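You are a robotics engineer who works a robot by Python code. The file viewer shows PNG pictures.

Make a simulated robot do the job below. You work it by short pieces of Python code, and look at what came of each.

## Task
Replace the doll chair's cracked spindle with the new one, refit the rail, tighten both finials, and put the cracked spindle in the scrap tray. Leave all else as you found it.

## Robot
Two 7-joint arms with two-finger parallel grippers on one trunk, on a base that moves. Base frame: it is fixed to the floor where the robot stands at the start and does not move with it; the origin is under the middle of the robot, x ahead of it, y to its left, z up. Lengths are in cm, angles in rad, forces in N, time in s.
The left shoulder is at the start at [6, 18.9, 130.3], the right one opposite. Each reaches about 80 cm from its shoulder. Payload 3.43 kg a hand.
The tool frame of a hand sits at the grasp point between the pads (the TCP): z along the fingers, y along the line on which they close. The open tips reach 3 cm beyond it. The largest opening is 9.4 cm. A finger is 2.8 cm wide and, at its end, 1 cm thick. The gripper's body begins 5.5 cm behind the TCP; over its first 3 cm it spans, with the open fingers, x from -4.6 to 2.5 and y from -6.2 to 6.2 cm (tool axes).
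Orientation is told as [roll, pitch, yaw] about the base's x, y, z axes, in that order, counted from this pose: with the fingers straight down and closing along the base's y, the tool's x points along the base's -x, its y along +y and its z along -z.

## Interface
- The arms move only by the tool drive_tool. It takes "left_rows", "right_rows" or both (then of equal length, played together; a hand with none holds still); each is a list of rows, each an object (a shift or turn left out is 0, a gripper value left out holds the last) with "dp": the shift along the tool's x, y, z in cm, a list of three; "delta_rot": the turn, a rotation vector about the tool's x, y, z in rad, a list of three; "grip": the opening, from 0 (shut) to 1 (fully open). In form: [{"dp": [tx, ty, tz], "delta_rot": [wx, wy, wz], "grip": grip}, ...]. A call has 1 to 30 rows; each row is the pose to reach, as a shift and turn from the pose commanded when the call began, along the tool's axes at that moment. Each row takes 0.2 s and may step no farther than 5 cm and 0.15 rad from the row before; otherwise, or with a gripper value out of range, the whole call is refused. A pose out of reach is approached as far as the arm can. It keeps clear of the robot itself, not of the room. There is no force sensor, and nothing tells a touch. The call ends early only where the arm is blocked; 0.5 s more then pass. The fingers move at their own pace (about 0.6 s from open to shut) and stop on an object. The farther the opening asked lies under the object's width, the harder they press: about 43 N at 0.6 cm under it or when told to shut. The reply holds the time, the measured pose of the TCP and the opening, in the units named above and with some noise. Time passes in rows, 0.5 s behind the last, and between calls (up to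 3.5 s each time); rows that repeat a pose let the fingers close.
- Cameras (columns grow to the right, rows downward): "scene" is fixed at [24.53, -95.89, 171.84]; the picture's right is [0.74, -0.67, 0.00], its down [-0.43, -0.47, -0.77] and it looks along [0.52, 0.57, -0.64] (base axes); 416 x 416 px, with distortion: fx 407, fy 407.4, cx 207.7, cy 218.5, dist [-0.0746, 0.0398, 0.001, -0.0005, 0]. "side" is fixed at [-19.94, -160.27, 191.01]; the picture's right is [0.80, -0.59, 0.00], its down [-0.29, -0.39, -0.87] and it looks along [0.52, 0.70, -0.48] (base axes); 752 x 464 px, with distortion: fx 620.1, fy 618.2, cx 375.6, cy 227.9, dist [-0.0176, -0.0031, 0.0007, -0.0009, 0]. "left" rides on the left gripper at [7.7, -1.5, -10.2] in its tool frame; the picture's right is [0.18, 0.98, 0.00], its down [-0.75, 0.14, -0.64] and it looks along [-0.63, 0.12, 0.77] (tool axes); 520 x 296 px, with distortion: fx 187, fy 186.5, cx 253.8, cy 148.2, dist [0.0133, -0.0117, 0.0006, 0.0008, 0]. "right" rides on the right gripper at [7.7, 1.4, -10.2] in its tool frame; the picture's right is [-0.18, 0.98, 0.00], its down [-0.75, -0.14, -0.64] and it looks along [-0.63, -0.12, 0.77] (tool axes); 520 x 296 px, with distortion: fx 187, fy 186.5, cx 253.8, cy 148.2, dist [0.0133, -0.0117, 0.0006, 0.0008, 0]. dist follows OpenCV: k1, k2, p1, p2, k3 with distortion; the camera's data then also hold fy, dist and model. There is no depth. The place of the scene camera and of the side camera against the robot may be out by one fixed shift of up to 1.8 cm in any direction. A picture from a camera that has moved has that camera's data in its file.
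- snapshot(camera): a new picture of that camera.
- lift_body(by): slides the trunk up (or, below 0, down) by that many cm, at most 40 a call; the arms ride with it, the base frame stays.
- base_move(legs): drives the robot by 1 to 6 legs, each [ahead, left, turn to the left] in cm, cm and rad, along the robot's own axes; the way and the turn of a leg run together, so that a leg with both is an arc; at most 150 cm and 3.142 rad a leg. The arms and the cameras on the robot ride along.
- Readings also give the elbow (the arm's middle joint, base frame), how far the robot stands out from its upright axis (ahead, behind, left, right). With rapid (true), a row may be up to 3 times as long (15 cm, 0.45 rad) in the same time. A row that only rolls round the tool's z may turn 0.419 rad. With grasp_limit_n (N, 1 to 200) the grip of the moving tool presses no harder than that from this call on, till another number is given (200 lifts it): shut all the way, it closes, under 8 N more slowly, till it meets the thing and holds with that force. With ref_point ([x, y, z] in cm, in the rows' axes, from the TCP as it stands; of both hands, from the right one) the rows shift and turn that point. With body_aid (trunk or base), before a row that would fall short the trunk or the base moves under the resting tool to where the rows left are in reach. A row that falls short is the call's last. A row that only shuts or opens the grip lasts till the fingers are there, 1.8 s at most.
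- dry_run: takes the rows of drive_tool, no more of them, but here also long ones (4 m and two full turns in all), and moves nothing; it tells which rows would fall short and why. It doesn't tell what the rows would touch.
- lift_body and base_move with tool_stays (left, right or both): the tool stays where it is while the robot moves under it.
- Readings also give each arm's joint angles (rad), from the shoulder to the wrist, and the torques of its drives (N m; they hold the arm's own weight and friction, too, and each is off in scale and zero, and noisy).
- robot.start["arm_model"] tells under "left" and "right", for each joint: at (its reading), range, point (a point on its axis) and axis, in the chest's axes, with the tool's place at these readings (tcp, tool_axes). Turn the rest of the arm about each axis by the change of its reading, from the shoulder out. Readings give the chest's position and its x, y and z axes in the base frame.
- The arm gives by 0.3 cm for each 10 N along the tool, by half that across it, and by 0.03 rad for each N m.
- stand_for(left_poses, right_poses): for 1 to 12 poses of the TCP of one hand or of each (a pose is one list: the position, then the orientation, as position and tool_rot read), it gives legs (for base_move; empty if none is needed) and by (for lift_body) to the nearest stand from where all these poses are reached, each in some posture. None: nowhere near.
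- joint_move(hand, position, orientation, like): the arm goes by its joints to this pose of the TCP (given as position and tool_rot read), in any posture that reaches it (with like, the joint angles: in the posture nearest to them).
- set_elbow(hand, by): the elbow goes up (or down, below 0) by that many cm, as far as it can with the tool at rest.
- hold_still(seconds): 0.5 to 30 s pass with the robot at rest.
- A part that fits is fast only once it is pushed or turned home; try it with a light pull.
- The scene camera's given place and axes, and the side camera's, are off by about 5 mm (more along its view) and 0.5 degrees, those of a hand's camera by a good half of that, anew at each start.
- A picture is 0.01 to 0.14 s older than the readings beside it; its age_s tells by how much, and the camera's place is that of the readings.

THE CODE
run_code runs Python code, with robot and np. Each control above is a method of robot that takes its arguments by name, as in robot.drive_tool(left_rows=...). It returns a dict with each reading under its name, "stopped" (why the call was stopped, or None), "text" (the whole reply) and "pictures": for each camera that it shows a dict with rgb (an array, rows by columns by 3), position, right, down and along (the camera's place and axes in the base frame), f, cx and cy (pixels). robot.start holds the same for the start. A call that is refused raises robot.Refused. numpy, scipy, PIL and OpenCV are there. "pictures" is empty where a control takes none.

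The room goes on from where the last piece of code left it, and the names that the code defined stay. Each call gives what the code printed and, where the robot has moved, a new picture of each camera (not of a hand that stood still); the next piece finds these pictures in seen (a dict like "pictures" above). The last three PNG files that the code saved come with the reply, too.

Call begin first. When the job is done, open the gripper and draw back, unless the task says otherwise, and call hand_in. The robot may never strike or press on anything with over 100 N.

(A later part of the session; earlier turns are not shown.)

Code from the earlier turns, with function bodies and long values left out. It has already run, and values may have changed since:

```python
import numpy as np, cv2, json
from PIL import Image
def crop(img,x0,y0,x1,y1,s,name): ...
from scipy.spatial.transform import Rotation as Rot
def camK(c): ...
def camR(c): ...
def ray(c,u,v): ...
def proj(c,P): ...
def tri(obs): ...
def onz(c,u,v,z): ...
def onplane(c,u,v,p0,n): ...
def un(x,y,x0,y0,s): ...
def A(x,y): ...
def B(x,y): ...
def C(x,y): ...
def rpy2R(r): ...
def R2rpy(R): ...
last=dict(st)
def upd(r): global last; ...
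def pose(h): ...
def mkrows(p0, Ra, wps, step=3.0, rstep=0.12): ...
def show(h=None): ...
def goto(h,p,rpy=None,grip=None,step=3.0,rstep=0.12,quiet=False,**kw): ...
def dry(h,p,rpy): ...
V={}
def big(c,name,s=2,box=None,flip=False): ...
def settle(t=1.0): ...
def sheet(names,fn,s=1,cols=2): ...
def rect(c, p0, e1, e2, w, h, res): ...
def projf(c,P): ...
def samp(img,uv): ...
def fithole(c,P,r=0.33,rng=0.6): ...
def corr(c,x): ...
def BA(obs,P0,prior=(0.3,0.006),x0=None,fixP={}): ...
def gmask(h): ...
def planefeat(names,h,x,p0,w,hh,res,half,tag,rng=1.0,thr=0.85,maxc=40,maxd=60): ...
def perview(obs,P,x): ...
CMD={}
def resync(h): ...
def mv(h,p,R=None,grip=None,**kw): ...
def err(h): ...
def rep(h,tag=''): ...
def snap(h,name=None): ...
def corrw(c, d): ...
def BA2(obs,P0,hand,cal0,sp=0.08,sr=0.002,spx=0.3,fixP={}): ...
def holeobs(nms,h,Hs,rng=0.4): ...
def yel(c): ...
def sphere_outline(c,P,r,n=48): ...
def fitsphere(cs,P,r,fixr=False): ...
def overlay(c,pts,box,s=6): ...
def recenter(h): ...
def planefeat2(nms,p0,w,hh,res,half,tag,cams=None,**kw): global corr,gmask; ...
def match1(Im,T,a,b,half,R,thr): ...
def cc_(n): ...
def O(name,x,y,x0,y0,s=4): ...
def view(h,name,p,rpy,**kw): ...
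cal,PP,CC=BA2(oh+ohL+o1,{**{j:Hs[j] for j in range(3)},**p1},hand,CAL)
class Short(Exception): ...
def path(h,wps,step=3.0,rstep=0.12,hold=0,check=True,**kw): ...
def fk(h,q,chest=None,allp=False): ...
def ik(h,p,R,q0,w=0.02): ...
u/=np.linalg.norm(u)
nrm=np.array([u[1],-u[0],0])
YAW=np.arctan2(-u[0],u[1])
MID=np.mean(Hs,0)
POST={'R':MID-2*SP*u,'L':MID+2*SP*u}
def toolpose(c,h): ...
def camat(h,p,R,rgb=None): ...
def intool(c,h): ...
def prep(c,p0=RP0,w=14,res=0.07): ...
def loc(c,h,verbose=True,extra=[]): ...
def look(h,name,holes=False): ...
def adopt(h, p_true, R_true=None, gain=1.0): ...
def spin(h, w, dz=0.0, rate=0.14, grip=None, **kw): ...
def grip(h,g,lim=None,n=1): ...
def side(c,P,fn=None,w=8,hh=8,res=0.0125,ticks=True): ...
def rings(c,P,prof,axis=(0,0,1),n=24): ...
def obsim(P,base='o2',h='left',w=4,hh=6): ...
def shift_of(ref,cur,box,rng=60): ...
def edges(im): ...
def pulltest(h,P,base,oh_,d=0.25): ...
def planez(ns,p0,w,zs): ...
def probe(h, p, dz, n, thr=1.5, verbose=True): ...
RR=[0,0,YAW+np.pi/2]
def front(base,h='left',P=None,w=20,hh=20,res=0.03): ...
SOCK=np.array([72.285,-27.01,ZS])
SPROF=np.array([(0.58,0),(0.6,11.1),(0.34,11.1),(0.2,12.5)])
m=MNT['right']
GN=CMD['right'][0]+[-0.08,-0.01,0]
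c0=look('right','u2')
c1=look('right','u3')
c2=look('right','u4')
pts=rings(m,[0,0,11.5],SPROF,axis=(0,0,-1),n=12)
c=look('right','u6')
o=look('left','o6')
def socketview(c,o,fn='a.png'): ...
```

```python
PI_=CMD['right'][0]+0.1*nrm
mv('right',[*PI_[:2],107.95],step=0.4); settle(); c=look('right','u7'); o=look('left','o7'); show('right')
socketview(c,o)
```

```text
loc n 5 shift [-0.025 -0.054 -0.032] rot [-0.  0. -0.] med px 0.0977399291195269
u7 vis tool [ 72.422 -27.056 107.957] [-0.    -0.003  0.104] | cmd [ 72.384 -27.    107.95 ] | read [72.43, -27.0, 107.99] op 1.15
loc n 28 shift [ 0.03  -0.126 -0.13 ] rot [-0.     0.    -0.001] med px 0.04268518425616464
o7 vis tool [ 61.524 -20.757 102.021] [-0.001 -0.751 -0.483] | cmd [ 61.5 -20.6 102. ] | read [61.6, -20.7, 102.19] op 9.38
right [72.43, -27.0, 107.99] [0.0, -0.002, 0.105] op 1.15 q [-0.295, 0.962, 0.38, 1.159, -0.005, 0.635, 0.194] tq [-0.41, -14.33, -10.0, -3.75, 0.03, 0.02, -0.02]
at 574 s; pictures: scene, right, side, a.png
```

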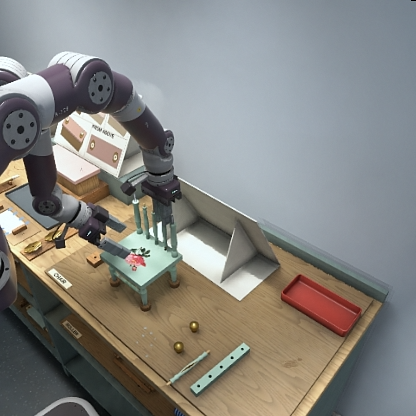

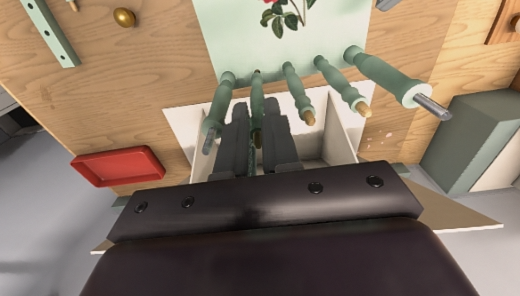

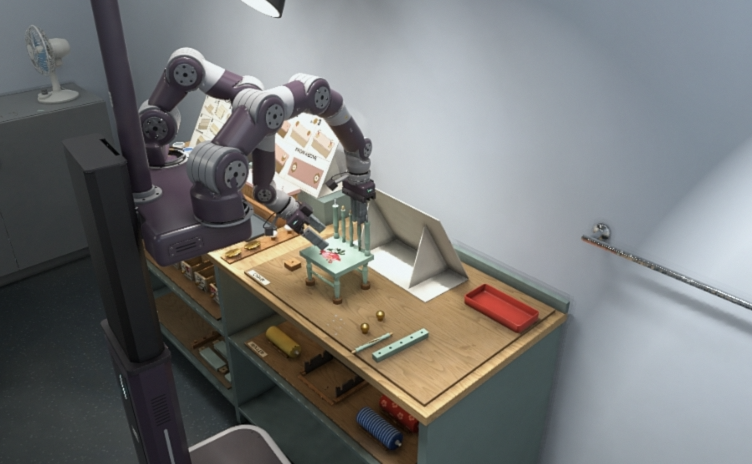

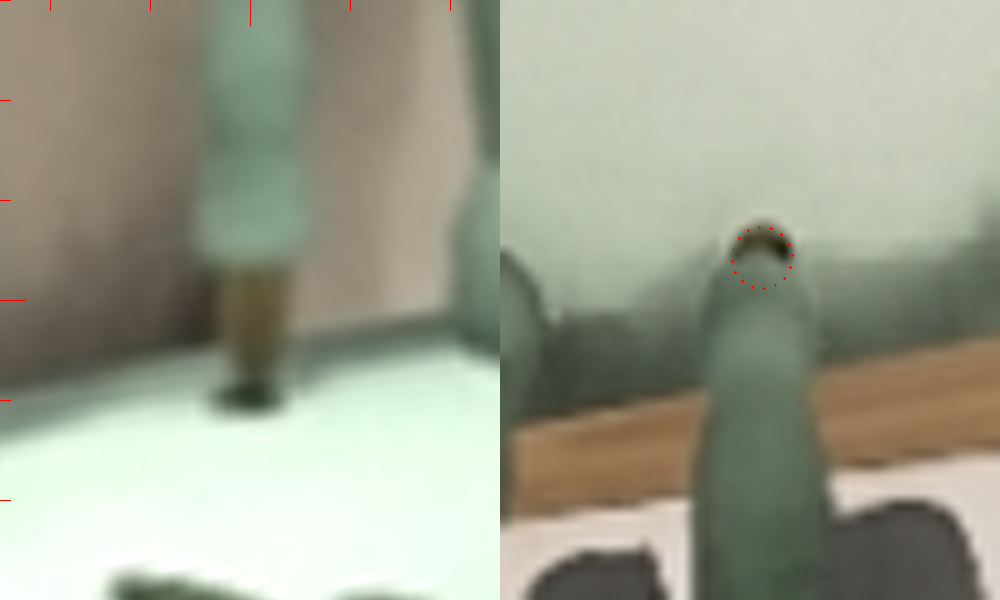

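```python
PI_=PI_+0.05*u
hit=probe('right',[*PI_[:2],107.8],-0.2,9,thr=2.5)
c=look('right','u8'); o=look('left','o8'); print(hit)
socketview(c,o)
```

```text
z 107.80 read 107.69 [-14.58  -9.97  -3.69] sum -28.24 1.15
z 107.60 read 107.66 [-14.49 -10.    -3.73] sum -28.22 1.15
z 107.40 read 107.50 [-14.42 -10.01  -3.66] sum -28.09 1.15
z 107.20 read 107.24 [-14.6   -9.96  -3.65] sum -28.21 1.15
z 107.00 read 107.09 [-14.47  -9.94  -3.68] sum -28.09 1.15
z 106.80 read 106.87 [-14.57  -9.91  -3.61] sum -28.09 1.15
z 106.60 read 106.75 [-14.78  -9.85  -3.57] sum -28.20 1.15
z 106.40 read 106.53 [-14.37 -10.39  -4.13] sum -28.89 1.15
z 106.20 read 106.31 [-13.35  -9.2   -3.31] sum -25.86 1.15
loc n 6 shift [-0.037 -0.072 -0.046] rot [-0.  0. -0.] med px 0.09282733159232492
u8 vis tool [ 72.433 -26.953 106.346] [-0.001 -0.003  0.105] | cmd [ 72.379 -26.95  106.2  ] | read [72.4, -27.11, 106.31] op 1.15
loc n 27 shift [ 0.036 -0.126 -0.132] rot [-0.  0. -0.] med px 0.040699736046420305
o8 vis tool [ 61.511 -20.756 102.019] [-0.001 -0.752 -0.482] | cmd [ 61.5 -20.6 102. ] | read [61.58, -20.7, 102.19] op 9.38
False
at 584 s; pictures: scene, right, side, a.png
```

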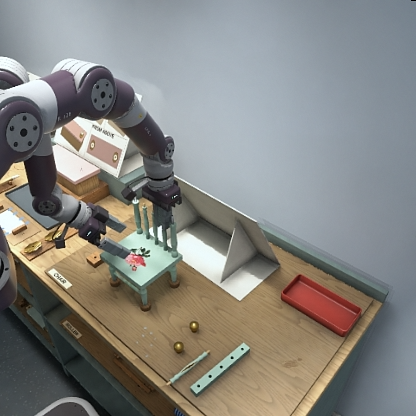

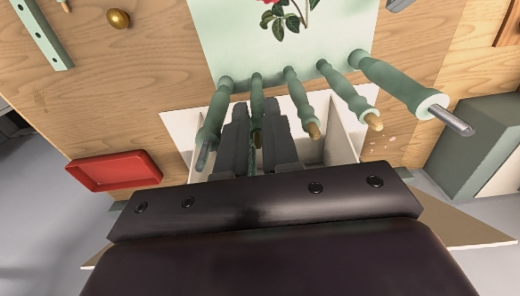

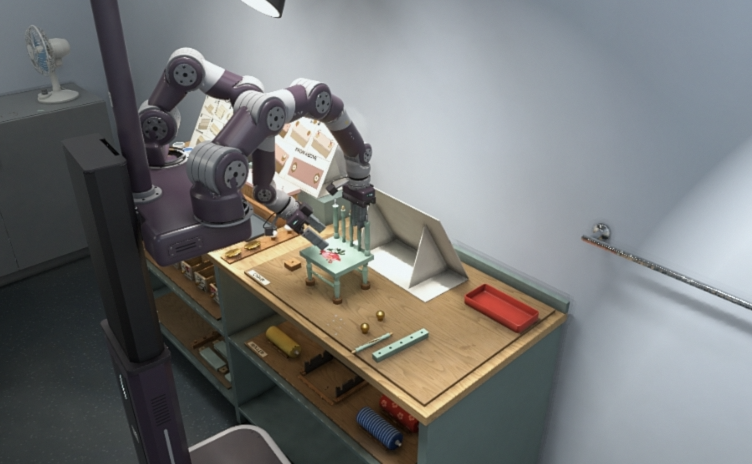

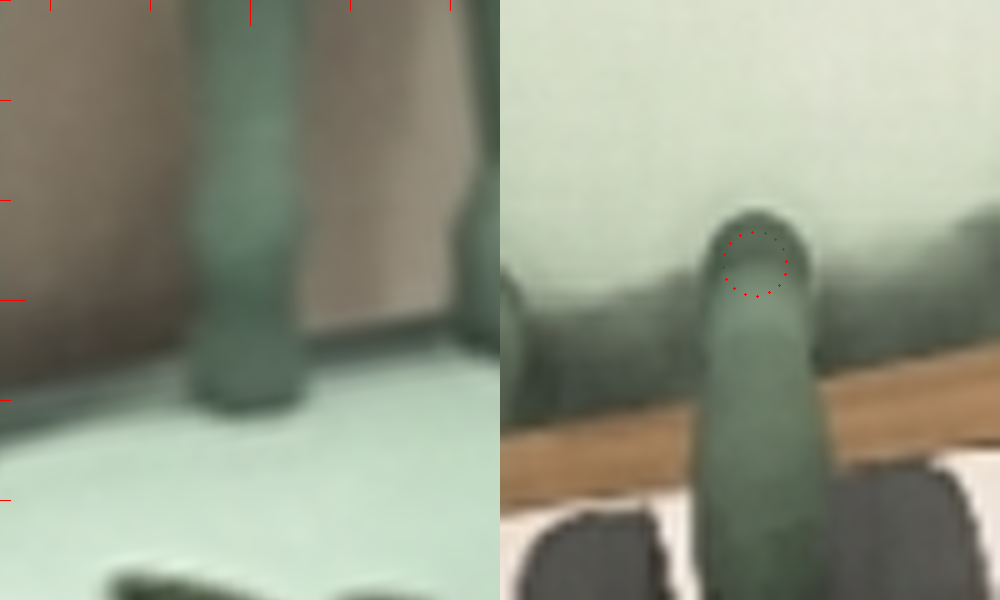

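```python
for z in (106.05,105.9):
    mv('right',[*PI_[:2],z]); settle(0.5); print(z,last['right_position'],last['right_joint torques'])
c=look('right','u9')
mv('right',[*PI_[:2],106.3]); print(grip('right',0.215)); settle(0.5)
mv('right',[*PI_[:2],110],step=0.7); mv('right',[*PI_[:2],113.5],step=1.5); grip('right',1.0); 
mv('left',[58.8,-17.6,108.5],[0,-0.85,-0.42],step=1.5); 
mv('right',[72.3,-26,113.5],[0,0,YAW]); settle(); c0=look('right','s10')
mv('right',[72.3,-25,113.5],[0,0,YAW+1.4]); settle(); c1=look('right','s11'); o=look('left','o9')
big(V['s10'],'a.png',5,(170,30,380,170)); big(V['s11'],'b.png',5,(160,0,370,180))
Image.fromarray(rect(o,MID+[0,0,-5],-u,[0,0,-1],20,20,0.02)).save('c.png')
```

```text
106.05 [72.42, -27.07, 106.31] [-0.26, -11.94, -7.57, -2.43, 0.18, -0.25, -0.06]
105.9 [72.41, -27.08, 106.31] [-0.55, -10.77, -7.17, -2.35, 0.12, -0.27, -0.03]
loc n 6 shift [-0.039 -0.076 -0.045] rot [-0.  0. -0.] med px 0.0889151351789579
u9 vis tool [ 72.445 -26.919 106.341] [-0.002 -0.003  0.105] | cmd [ 72.379 -26.95  105.9  ] | read [72.41, -27.08, 106.31] op 1.16
2.04
loc n 5 shift [-0.055 -0.044 -0.019] rot [-0.     0.001 -0.   ] med px 0.05792326378792012
s10 vis tool [ 72.371 -25.958 113.597] [-0.003 -0.001  0.104] | cmd [ 72.3 -26.  113.5] | read [72.3, -26.01, 113.55] op 9.41
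loc n 30 shift [-0.037 -0.026 -0.043] rot [-0.     0.    -0.001] med px 0.053360254525415485
s11 vis tool [ 72.268 -25.036 113.521] [-0.001  0.002  1.505] | cmd [ 72.3 -25.  113.5] | read [72.28, -24.99, 113.57] op 9.41
loc n 22 shift [ 0.017 -0.009  0.004] rot [-0. -0. -0.] med px 0.04684188599411244
o9 vis tool [ 58.93  -17.835 108.438] [ 0.008 -0.85  -0.423] | cmd [ 58.8 -17.6 108.5] | read [58.92, -17.82, 108.44] op 9.38
at 598 s; pictures: scene, right, left, side, a.png, b.png, c.png
```

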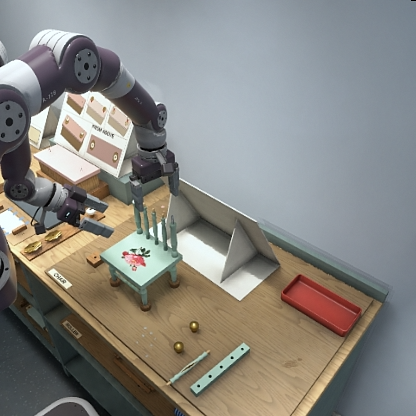

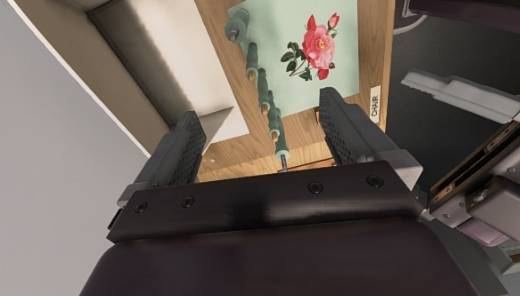

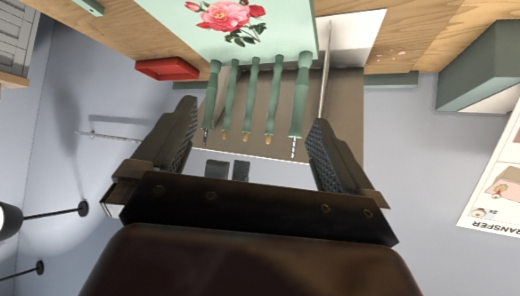

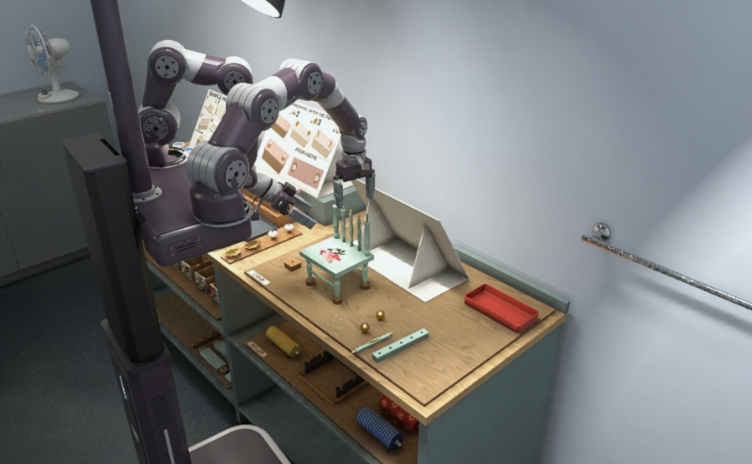

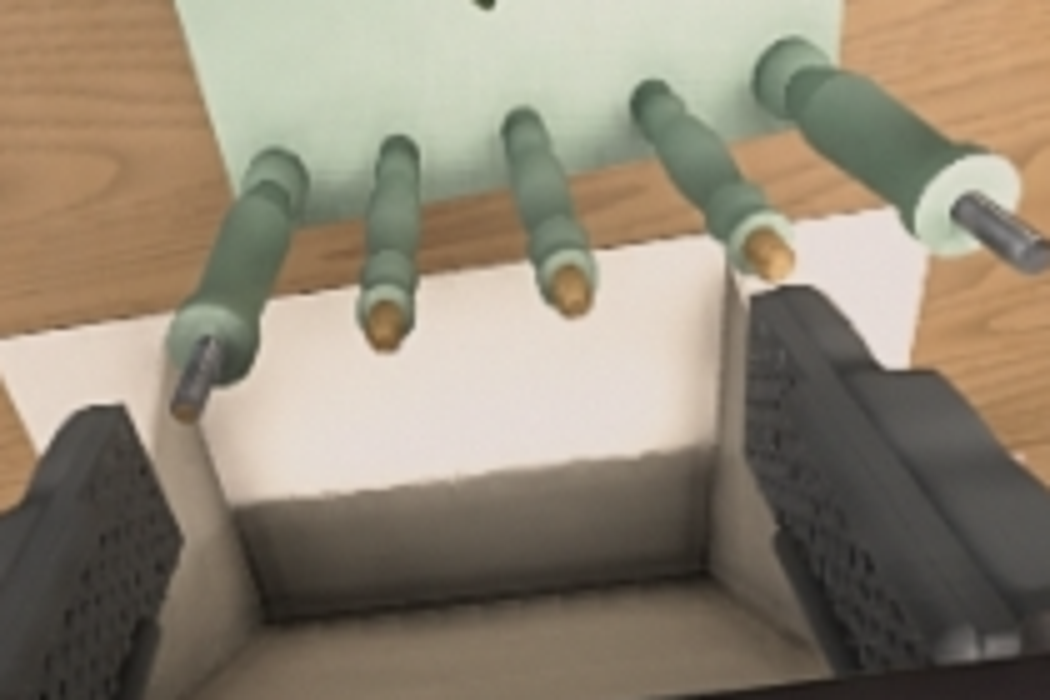

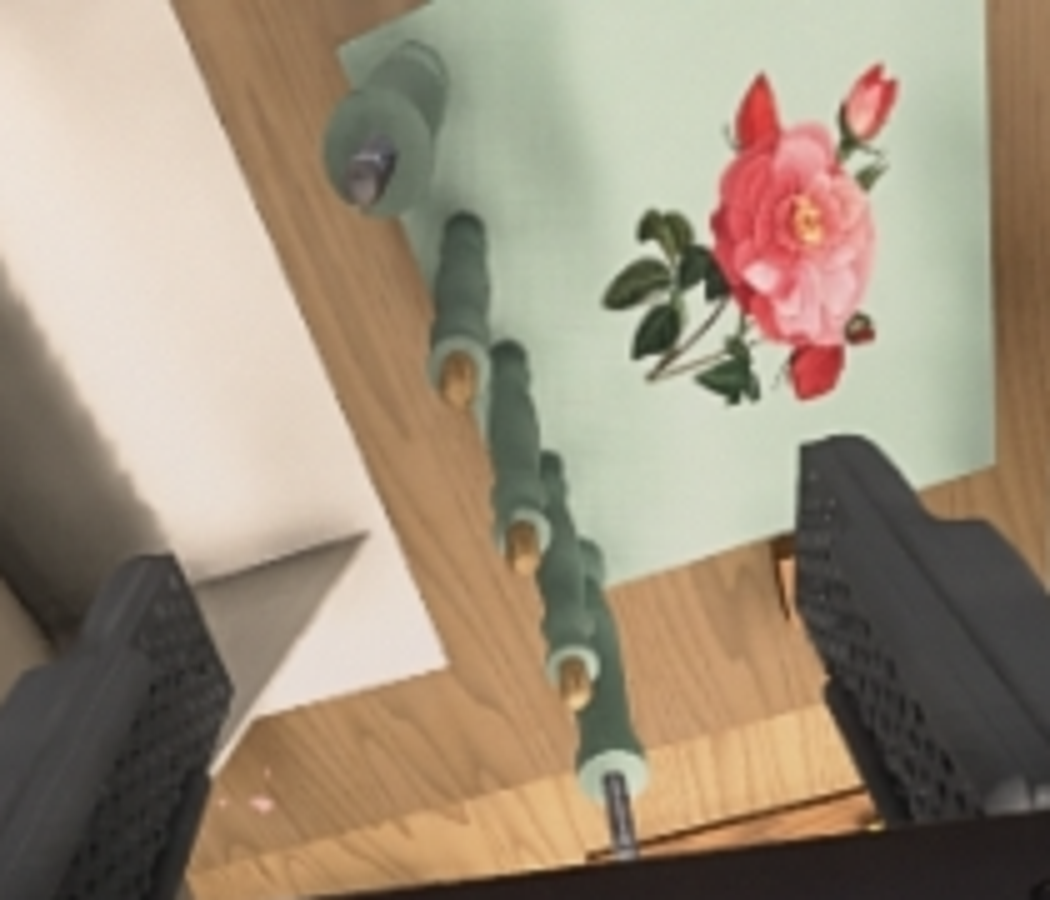

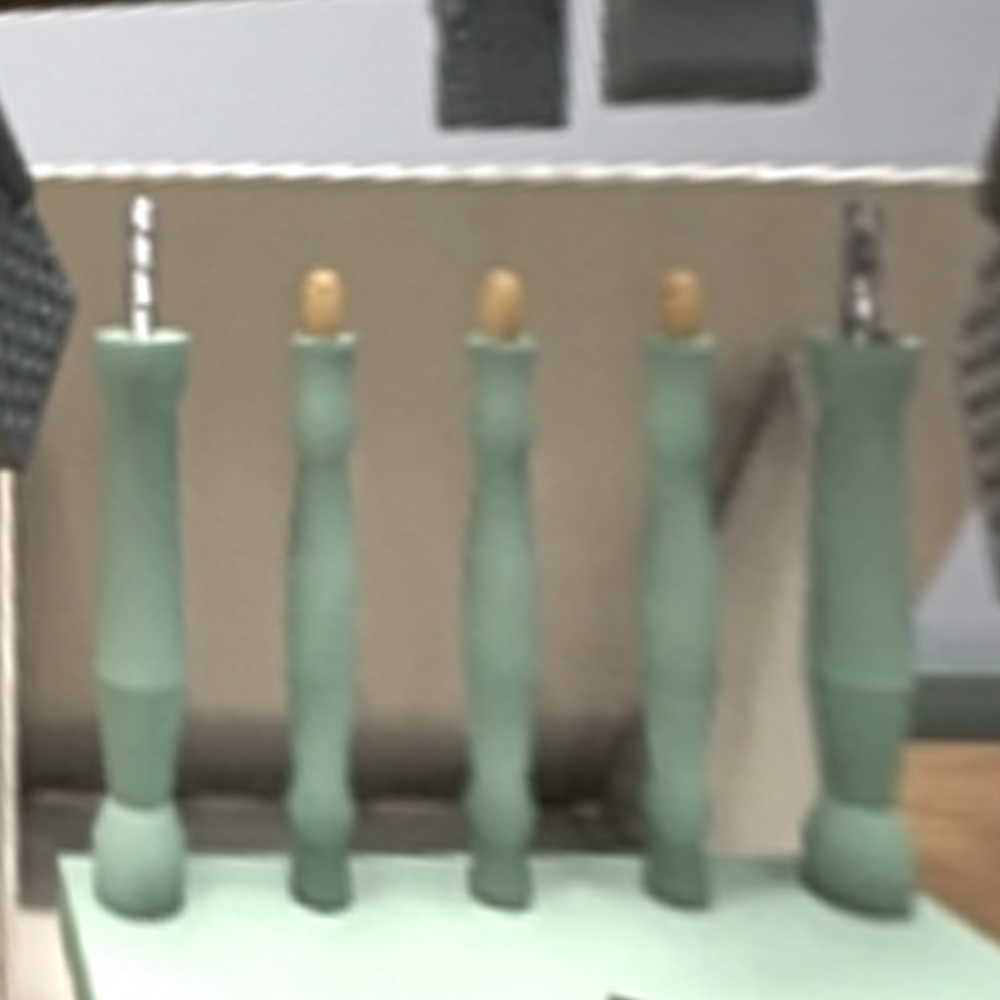

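```python
def railholes(c,zt=1.38):
    d=intool(c,'right'); out=[]
    for x in (7.2,3.6,0,-3.6):
        Q,s,uv=fithole(d,[x,0,zt],r=0.34,rng=0.5); out.append(np.r_[Q[:2],s])
    return np.array(out)
for n in ('g10','g11','b5','b6'): print(n,railholes(V[n]).tolist())
mv('right',[70,-32,117],[0,0,0.8],0.4); mv('right',[63,-59,110],[0,0,0]); mv('right',[63,-59,93]); settle(); c=look('right','v0')
print(railholes(c,1.38+93-86.35))
```

```text
g10 [[7.67, 0.1299999999999999, 0.5074639587298986], [3.58, 0.009999999999999898, 0.7126618967548525], [-9.71445146547012e-17, -0.010000000000000099, 0.38497066007901276], [-3.6300000000000003, -0.0200000000000001, 0.7810898519848514]]
g11 [[7.13, -9.71445146547012e-17, 0.560308229777222], [3.55, -9.71445146547012e-17, 0.7610427525014496], [-0.010000000000000099, -0.010000000000000099, 0.6117366798317223], [-3.6100000000000003, -0.0200000000000001, 0.8462585547271224]]
b5 [[7.18, 0.009999999999999898, 0.7455382785712674], [3.57, 0.009999999999999898, 0.8226330183991977], [-0.010000000000000099, -0.010000000000000099, 0.517115439835401], [-3.6100000000000003, -0.0200000000000001, 0.7345983697696635]]
b6 [[7.18, 0.009999999999999898, 0.7203481343693358], [3.56, 0.009999999999999898, 0.8105042614939355], [-0.0200000000000001, -0.010000000000000099, 0.5602769149214467], [-3.6100000000000003, -0.0200000000000001, 0.7305451584756634]]
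loc: few points 0
v0 vis tool [ 63.    -58.975  92.873] [ 0.007 -0.006  0.001] | cmd [ 63. -59.  93.] | read [63.0, -58.83, 92.78] op 3.78
[[ 7.02  -0.22   0.719]
 [ 3.37  -0.24   0.793]
 [-0.26  -0.25   0.734]
 [-3.88  -0.26   0.715]]
at 606 s; pictures: scene, right, side
```

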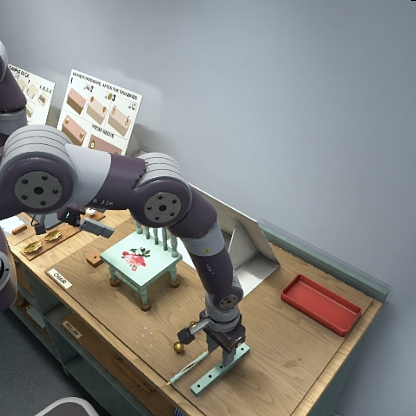

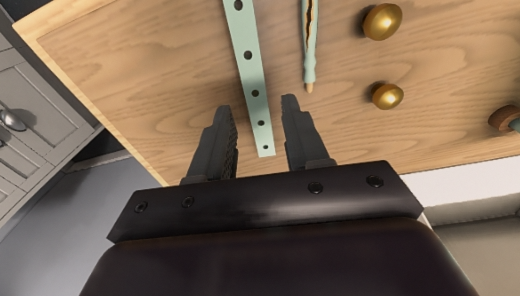

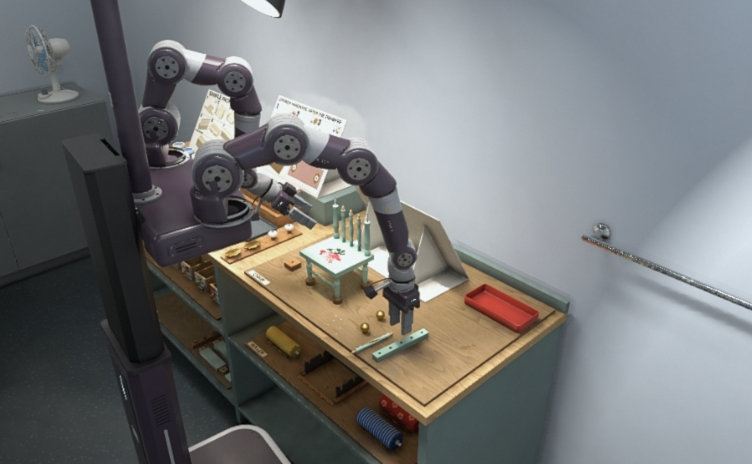

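```python
mv('right',[63.12,-59.12,88],step=1.5); mv('right',[63.12,-59.12,86.45],step=0.5); settle(); c=look('right','v1')
zt=last['right_position'][2]-86.35+1.38; h_=railholes(c,1.45); print(h_)
ex=np.mean(h_[:,0]-np.array([7.2,3.6,0,-3.6])); ey=np.mean(h_[:,1]); print(ex,ey)
if max(abs(ex),abs(ey))>0.08:
    mv('right',CMD['right'][0]+[-ex,ey,0]); settle(); c=look('right','v2'); print(railholes(c,1.45))
print(grip('right',0.28),grip('right',0.0,lim=25)); settle(0.5); show('right')
mv('right',CMD['right'][0]+[0,0,6],step=1.0); settle(0.5); c=look('right','v3'); print(railholes(c,1.45))
```

```text
loc: few points 0
v1 vis tool [ 63.177 -59.078  86.432] [ 0.007 -0.004  0.   ] | cmd [ 63.12 -59.12  86.45] | read [63.35, -59.19, 86.36] op 3.78
[[ 7.23   0.14   0.676]
 [ 3.62   0.12   0.812]
 [ 0.01   0.1    0.672]
 [-3.56   0.09   0.739]]
0.02500000000000005 0.11249999999999988
loc: few points 0
v2 vis tool [ 63.127 -59.028  86.402] [ 0.007 -0.004  0.   ] | cmd [ 63.095 -59.008  86.45 ] | read [63.1, -59.19, 86.3] op 3.78
[[ 7.19   0.09   0.712]
 [ 3.56   0.07   0.812]
 [-0.06   0.05   0.688]
 [-3.66   0.04   0.735]]
2.61 2.16
right [63.36, -59.0, 86.29] [0.0, 0.0, 0.002] op 2.12 q [0.45, 1.475, 0.459, 0.883, -0.002, 0.321, -0.45] tq [-0.39, -13.65, -7.57, -2.17, -0.01, 0.03, 0.0]
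loc: few points 0
v3 vis tool [ 63.291 -59.059  92.416] [0.002 0.001 0.001] | cmd [ 63.095 -59.008  92.45 ] | read [63.24, -58.96, 92.43] op 2.12
[[ 7.12   0.02   0.626]
 [ 3.5   -0.01   0.807]
 [-0.12  -0.03   0.671]
 [-3.74  -0.04   0.768]]
at 615 s; pictures: scene, right, side
```

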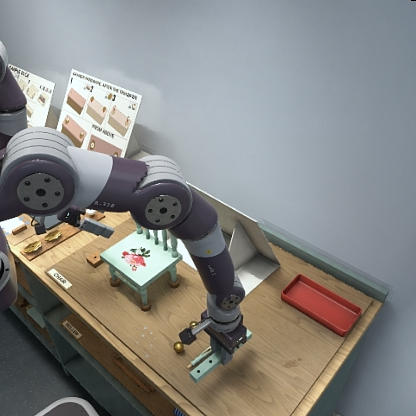

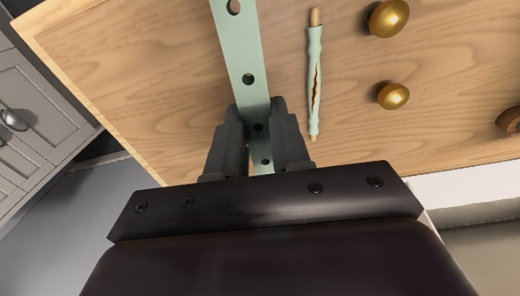

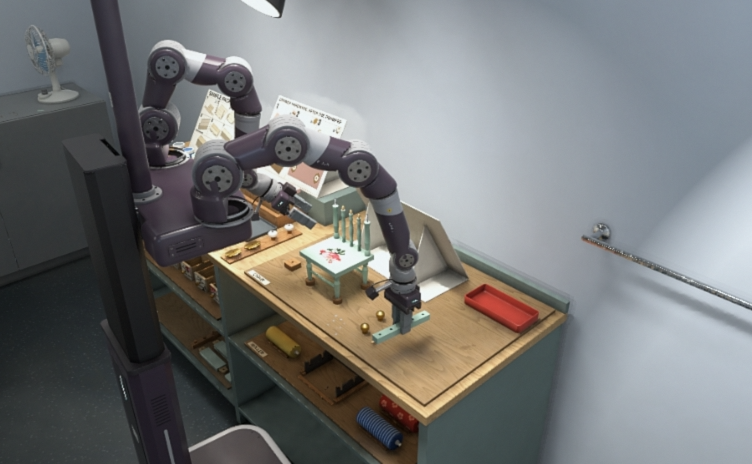

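```python
print(railholes(V['v3'],1.38))
mv('right',[63,-59,112]); mv('right',[68,-44,118],[0,0,0.9]); mv('right',MID+[0,0,9],RR); 
mv('right',MID-0.05*u+[0,0,6],RR,step=1.0); mv('right',MID-0.05*u+[0,0,4.75],RR,step=0.5); settle()
def railerr(name):
    c=look('right',name); p,R=toolpose(c,'right'); hh_=railholes(c,1.38)
    k=np.polyfit([7.2,3.6,0,-3.6],hh_[:,1],1); x0=np.mean(hh_[:,0]-np.array([7.2,3.6,0,-3.6]))
    out=[]
    for s,key in ((7.2,'R'),(-7.2,'L')):
        w=p+R@np.array([s+x0,np.polyval(k,s),3.2]); e=w-POST[key]; out.append([e@nrm,e@u,w[2]])
    return np.array(out)
def railerr_old(name):
    c=CC[name]; p,R=toolpose(c,'right'); hh_=railholes(V['g11'],1.38)
    k=np.polyfit([7.2,3.6,0,-3.6],hh_[:,1],1); x0=np.mean(hh_[:,0]-np.array([7.2,3.6,0,-3.6]))
    return np.array([[(p+R@np.array([s+x0,np.polyval(k,s),3.2])-POST[key])@a for a in(nrm,u)] for s,key in ((7.2,'R'),(-7.2,'L'))])
print('when seated',railerr_old('g10'))
print(railerr('w0')); o=look('left','o10')
Image.fromarray(rect(o,MID+[0,0,1],-u,[0,0,-1],20,8,0.016)).save('c.png'); big(V['w0'],'a.png',6,(190,0,310,110))
```

```text
[[ 7.12   0.02   0.627]
 [ 3.52  -0.     0.811]
 [-0.08  -0.02   0.674]
 [-3.67  -0.03   0.77 ]]
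when seated [[-0.044  0.006]
 [-0.056 -0.008]]
loc n 31 shift [ 0.054 -0.     0.015] rot [ 0.    -0.    -0.001] med px 0.03717185193632133
w0 vis tool [ 71.979 -23.582 112.633] [-0.004  0.003  1.671] | cmd [ 71.943 -23.485 112.73 ] | read [71.92, -23.6, 112.7] op 2.12
[[ -0.063  -0.08  109.455]
 [ -0.153  -0.095 109.409]]
loc n 22 shift [-0.04  -0.009 -0.01 ] rot [-0. -0. -0.] med px 0.029906141738955228
o10 vis tool [ 58.981 -17.853 108.405] [ 0.009 -0.85  -0.424] | cmd [ 58.8 -17.6 108.5] | read [59.0, -17.84, 108.49] op 9.38
at 624 s; pictures: scene, right, side, c.png, a.png
```

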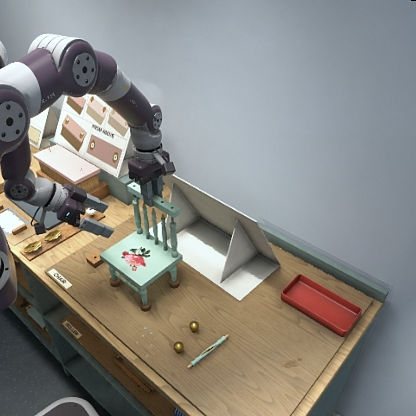

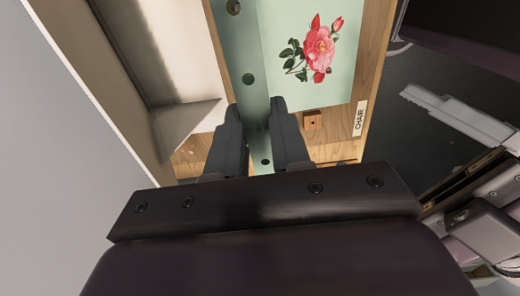

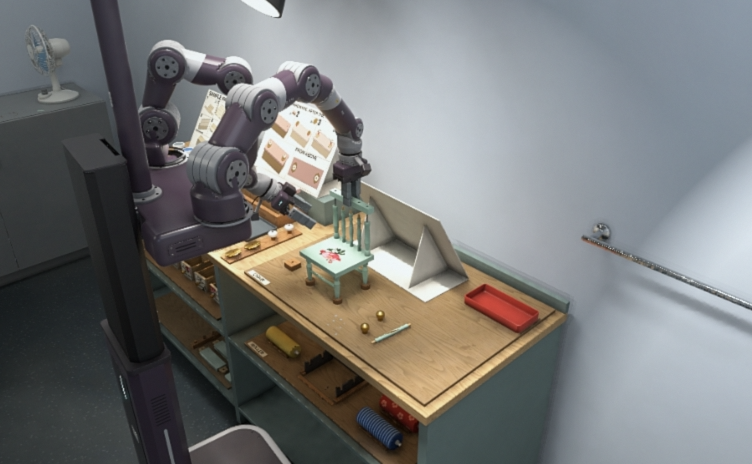

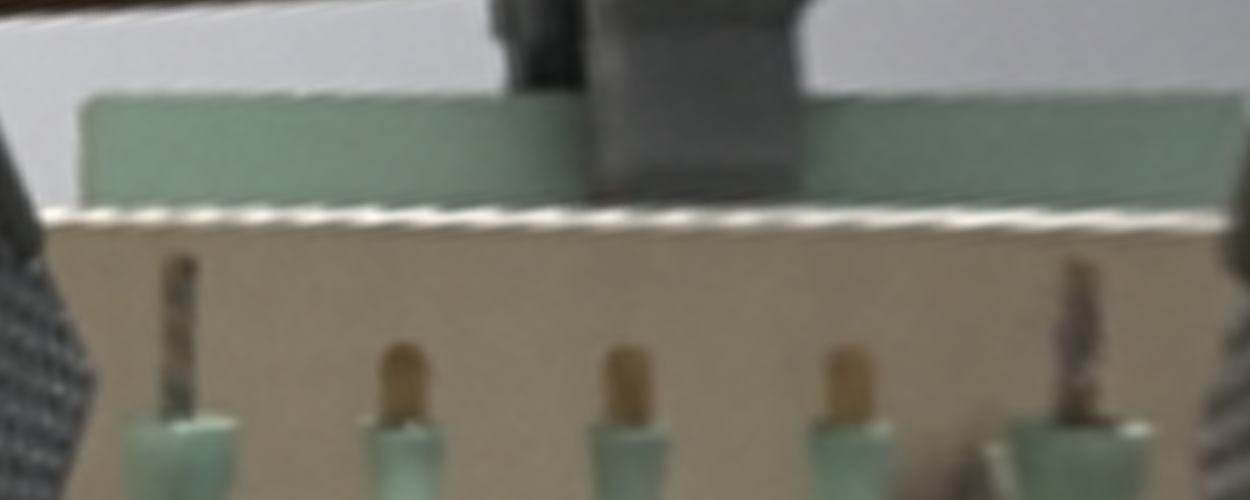

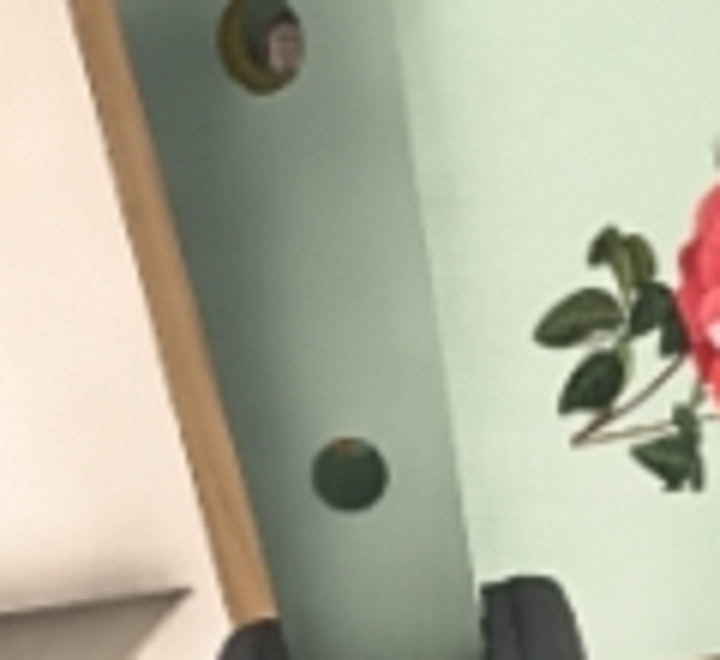

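```python
print(railholes(V['w0'],1.38))
HH=railholes(V['v3'],1.38); KK=np.polyfit([7.2,3.6,0,-3.6],HH[:,1],1); X0=np.mean(HH[:,0]-np.array([7.2,3.6,0,-3.6]))
def railerr2(name):
    p,R=toolpose(CC[name],'right'); out=[]
    for s,key in ((7.2,'R'),(-7.2,'L')):
        w=p+R@np.array([s+X0,np.polyval(KK,s),3.2]); e=w-POST[key]; out.append([e@nrm+0.03,e@u,w[2]])
    return np.array(out)
for it in range(4):
    e=railerr2('w%d'%it); print(e)
    if abs(e[:,:2]).max()<0.05: break
    dy=(e[1,0]-e[0,0])/14.4; p,R=CMD['right']
    mv('right',p-e[:,0].mean()*nrm-e[:,1].mean()*u,Rot.from_euler('z',dy).as_matrix()@R); settle(); look('right','w%d'%(it+1))
```

```text
[[ 7.13   0.02   0.538]
 [ 3.53   0.01   0.685]
 [-0.07   0.51   0.309]
 [-3.68  -0.03   0.801]]
[[  0.024  -0.075 109.455]
 [  0.142  -0.09  109.41 ]]
loc n 30 shift [ 0.102  0.035 -0.062] rot [ 0.    -0.001 -0.001] med px 0.04179519827660272
w1 vis tool [ 71.908 -23.549 112.675] [-0.002  0.002  1.68 ] | cmd [ 71.852 -23.411 112.73 ] | read [71.98, -23.44, 112.7] op 2.12
[[  0.012  -0.029 109.486]
 [  0.011  -0.045 109.464]]
at 626 s; pictures: scene, side
```

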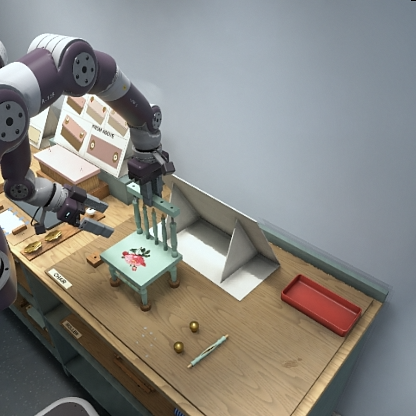

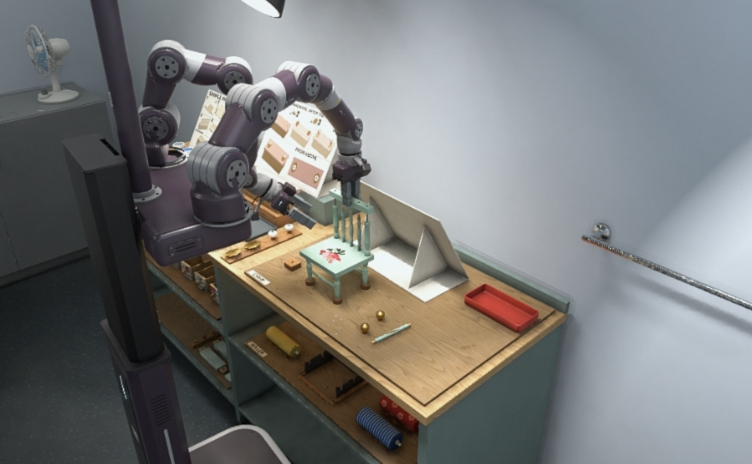

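```python
PW=CMD['right'][0]+0.02*u
hit=probe('right',[*PW[:2],112.55],-0.2,7,thr=2.5); print(hit)
look('right','w5'); print(railerr2('w5')); o=look('left','o11')
Image.fromarray(rect(o,MID+[0,0,1],-u,[0,0,-1],20,8,0.016)).save('c.png'); big(V['w5'],'a.png',6,(190,0,310,110))
```

```text
z 112.55 read 112.54 [-14.44 -10.44  -4.12] sum -29.00 2.12
z 112.35 read 112.43 [-14.4  -10.42  -4.14] sum -28.96 2.12
z 112.15 read 112.20 [-14.65 -10.4   -4.02] sum -29.07 2.12
z 111.95 read 112.00 [-14.2  -10.61  -4.3 ] sum -29.11 2.12
z 111.75 read 111.80 [-14.52 -10.39  -4.08] sum -28.99 2.12
z 111.55 read 111.67 [-14.43 -10.39  -4.13] sum -28.95 2.12
z 111.35 read 111.40 [-14.49 -10.36  -3.99] sum -28.84 2.12
False
loc n 30 shift [ 0.035  0.027 -0.049] rot [ 0.    -0.    -0.002] med px 0.04553962346825102
w5 vis tool [ 71.882 -23.442 111.396] [-0.002  0.003  1.681] | cmd [ 71.85  -23.392 111.35 ] | read [71.89, -23.46, 111.4] op 2.12
[[  0.009   0.074 108.219]
 [ -0.015   0.059 108.172]]
loc n 22 shift [-0.041 -0.01  -0.009] rot [-0. -0. -0.] med px 0.03794844227859074
o11 vis tool [ 58.981 -17.853 108.405] [ 0.009 -0.85  -0.424] | cmd [ 58.8 -17.6 108.5] | read [59.01, -17.84, 108.49] op 9.38
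at 633 s; pictures: scene, right, side, c.png, a.png
```

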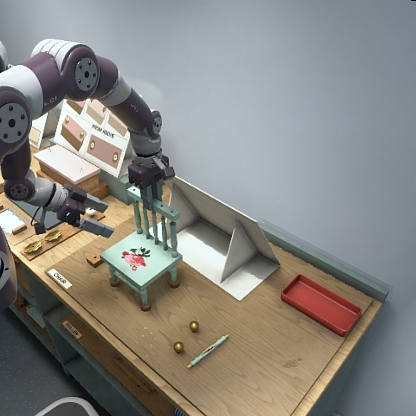

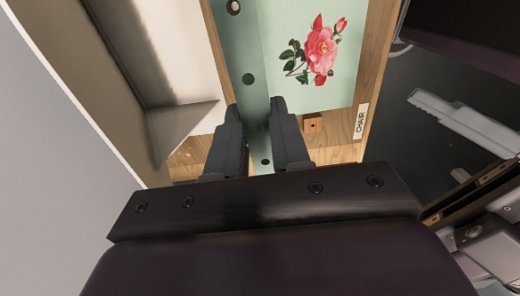

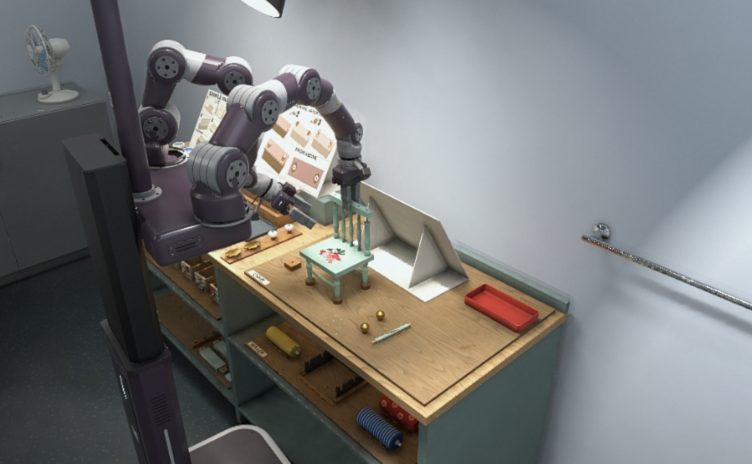

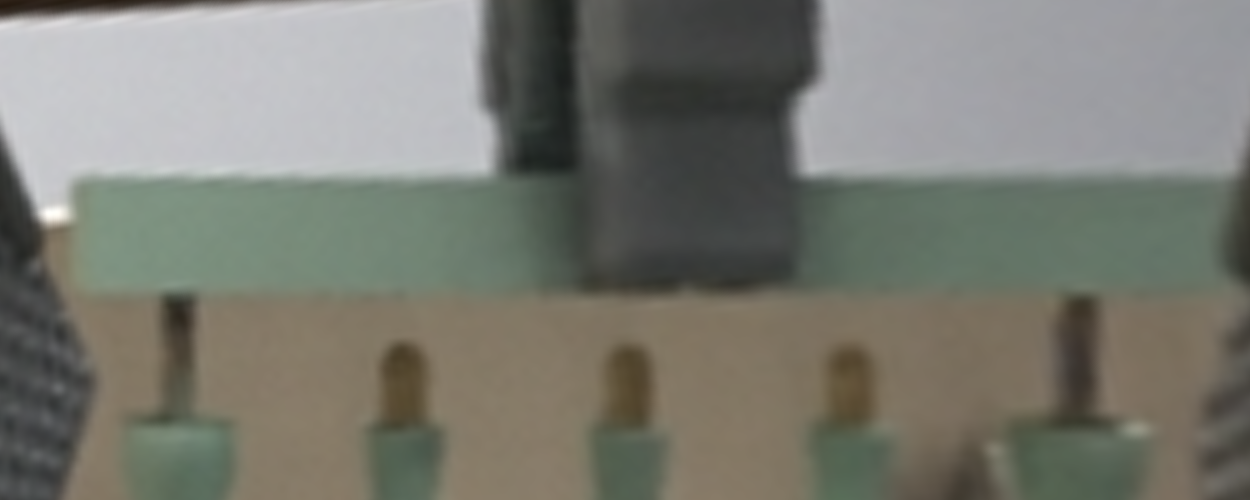

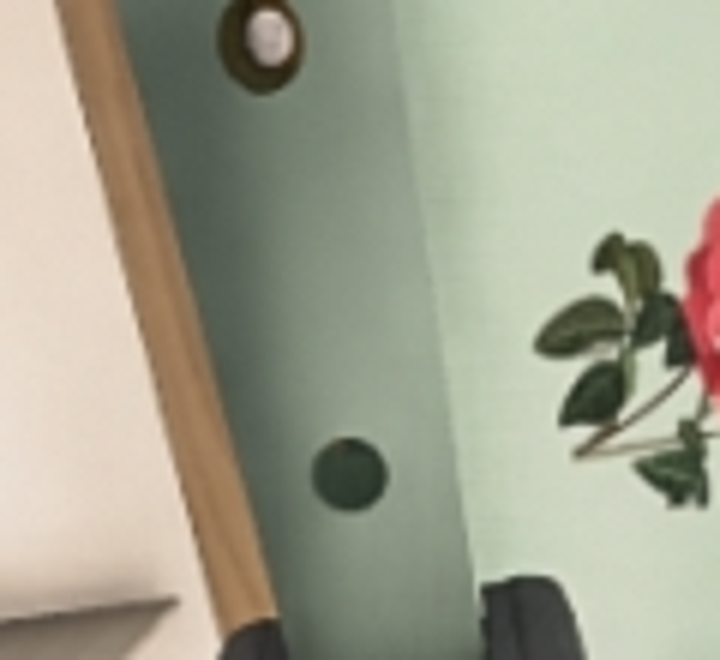

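```python
PW=PW-0.04*u
hit=probe('right',[*PW[:2],111.15],-0.2,12,thr=2.8); print(hit)
look('right','w6'); print(railerr2('w6')); o=look('left','o12')
Image.fromarray(np.vstack([rect(CC[n],MID+[0,0,0],-u,[0,0,-1],20,7,0.016) for n in('o12','o4')])).save('c.png'); big(V['w6'],'a.png',6,(190,0,310,110))
```

```text
z 111.15 read 111.26 [-14.4  -10.16  -3.83] sum -28.39 2.12
z 110.95 read 110.94 [-14.6  -10.22  -3.91] sum -28.73 2.12
z 110.75 read 110.89 [-14.49 -10.42  -4.01] sum -28.92 2.12
z 110.55 read 110.51 [-14.56 -10.27  -3.88] sum -28.71 2.12
z 110.35 read 110.49 [-14.47  -9.99  -3.76] sum -28.22 2.12
z 110.15 read 110.27 [-14.27  -9.87  -3.53] sum -27.67 2.12
z 109.95 read 110.11 [-14.53 -10.14  -3.74] sum -28.41 2.12
z 109.75 read 109.97 [-14.68 -10.31  -4.02] sum -29.01 2.12
z 109.55 read 109.76 [-14.75 -10.29  -3.85] sum -28.89 2.12
z 109.35 read 109.33 [-14.74 -10.22  -3.81] sum -28.77 2.12
z 109.15 read 109.32 [-13.05  -8.93  -3.12] sum -25.10 2.12
True
loc n 31 shift [0.063 0.048 0.001] rot [ 0. -0. -0.] med px 0.045212196016692026
w6 vis tool [ 71.892 -23.468 109.243] [-0.002 -0.002  1.687] | cmd [ 71.854 -23.431 109.15 ] | read [71.85, -23.44, 109.32] op 2.12
[[  0.057   0.064 106.03 ]
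 [ -0.053   0.048 106.055]]
loc n 22 shift [-0.043 -0.008 -0.016] rot [-0.  0. -0.] med px 0.025945462364028064
o12 vis tool [ 58.97 -17.85 108.4 ] [ 0.008 -0.85  -0.424] | cmd [ 58.8 -17.6 108.5] | read [58.99, -17.84, 108.49] op 9.38
at 645 s; pictures: scene, right, side, c.png, a.png
```

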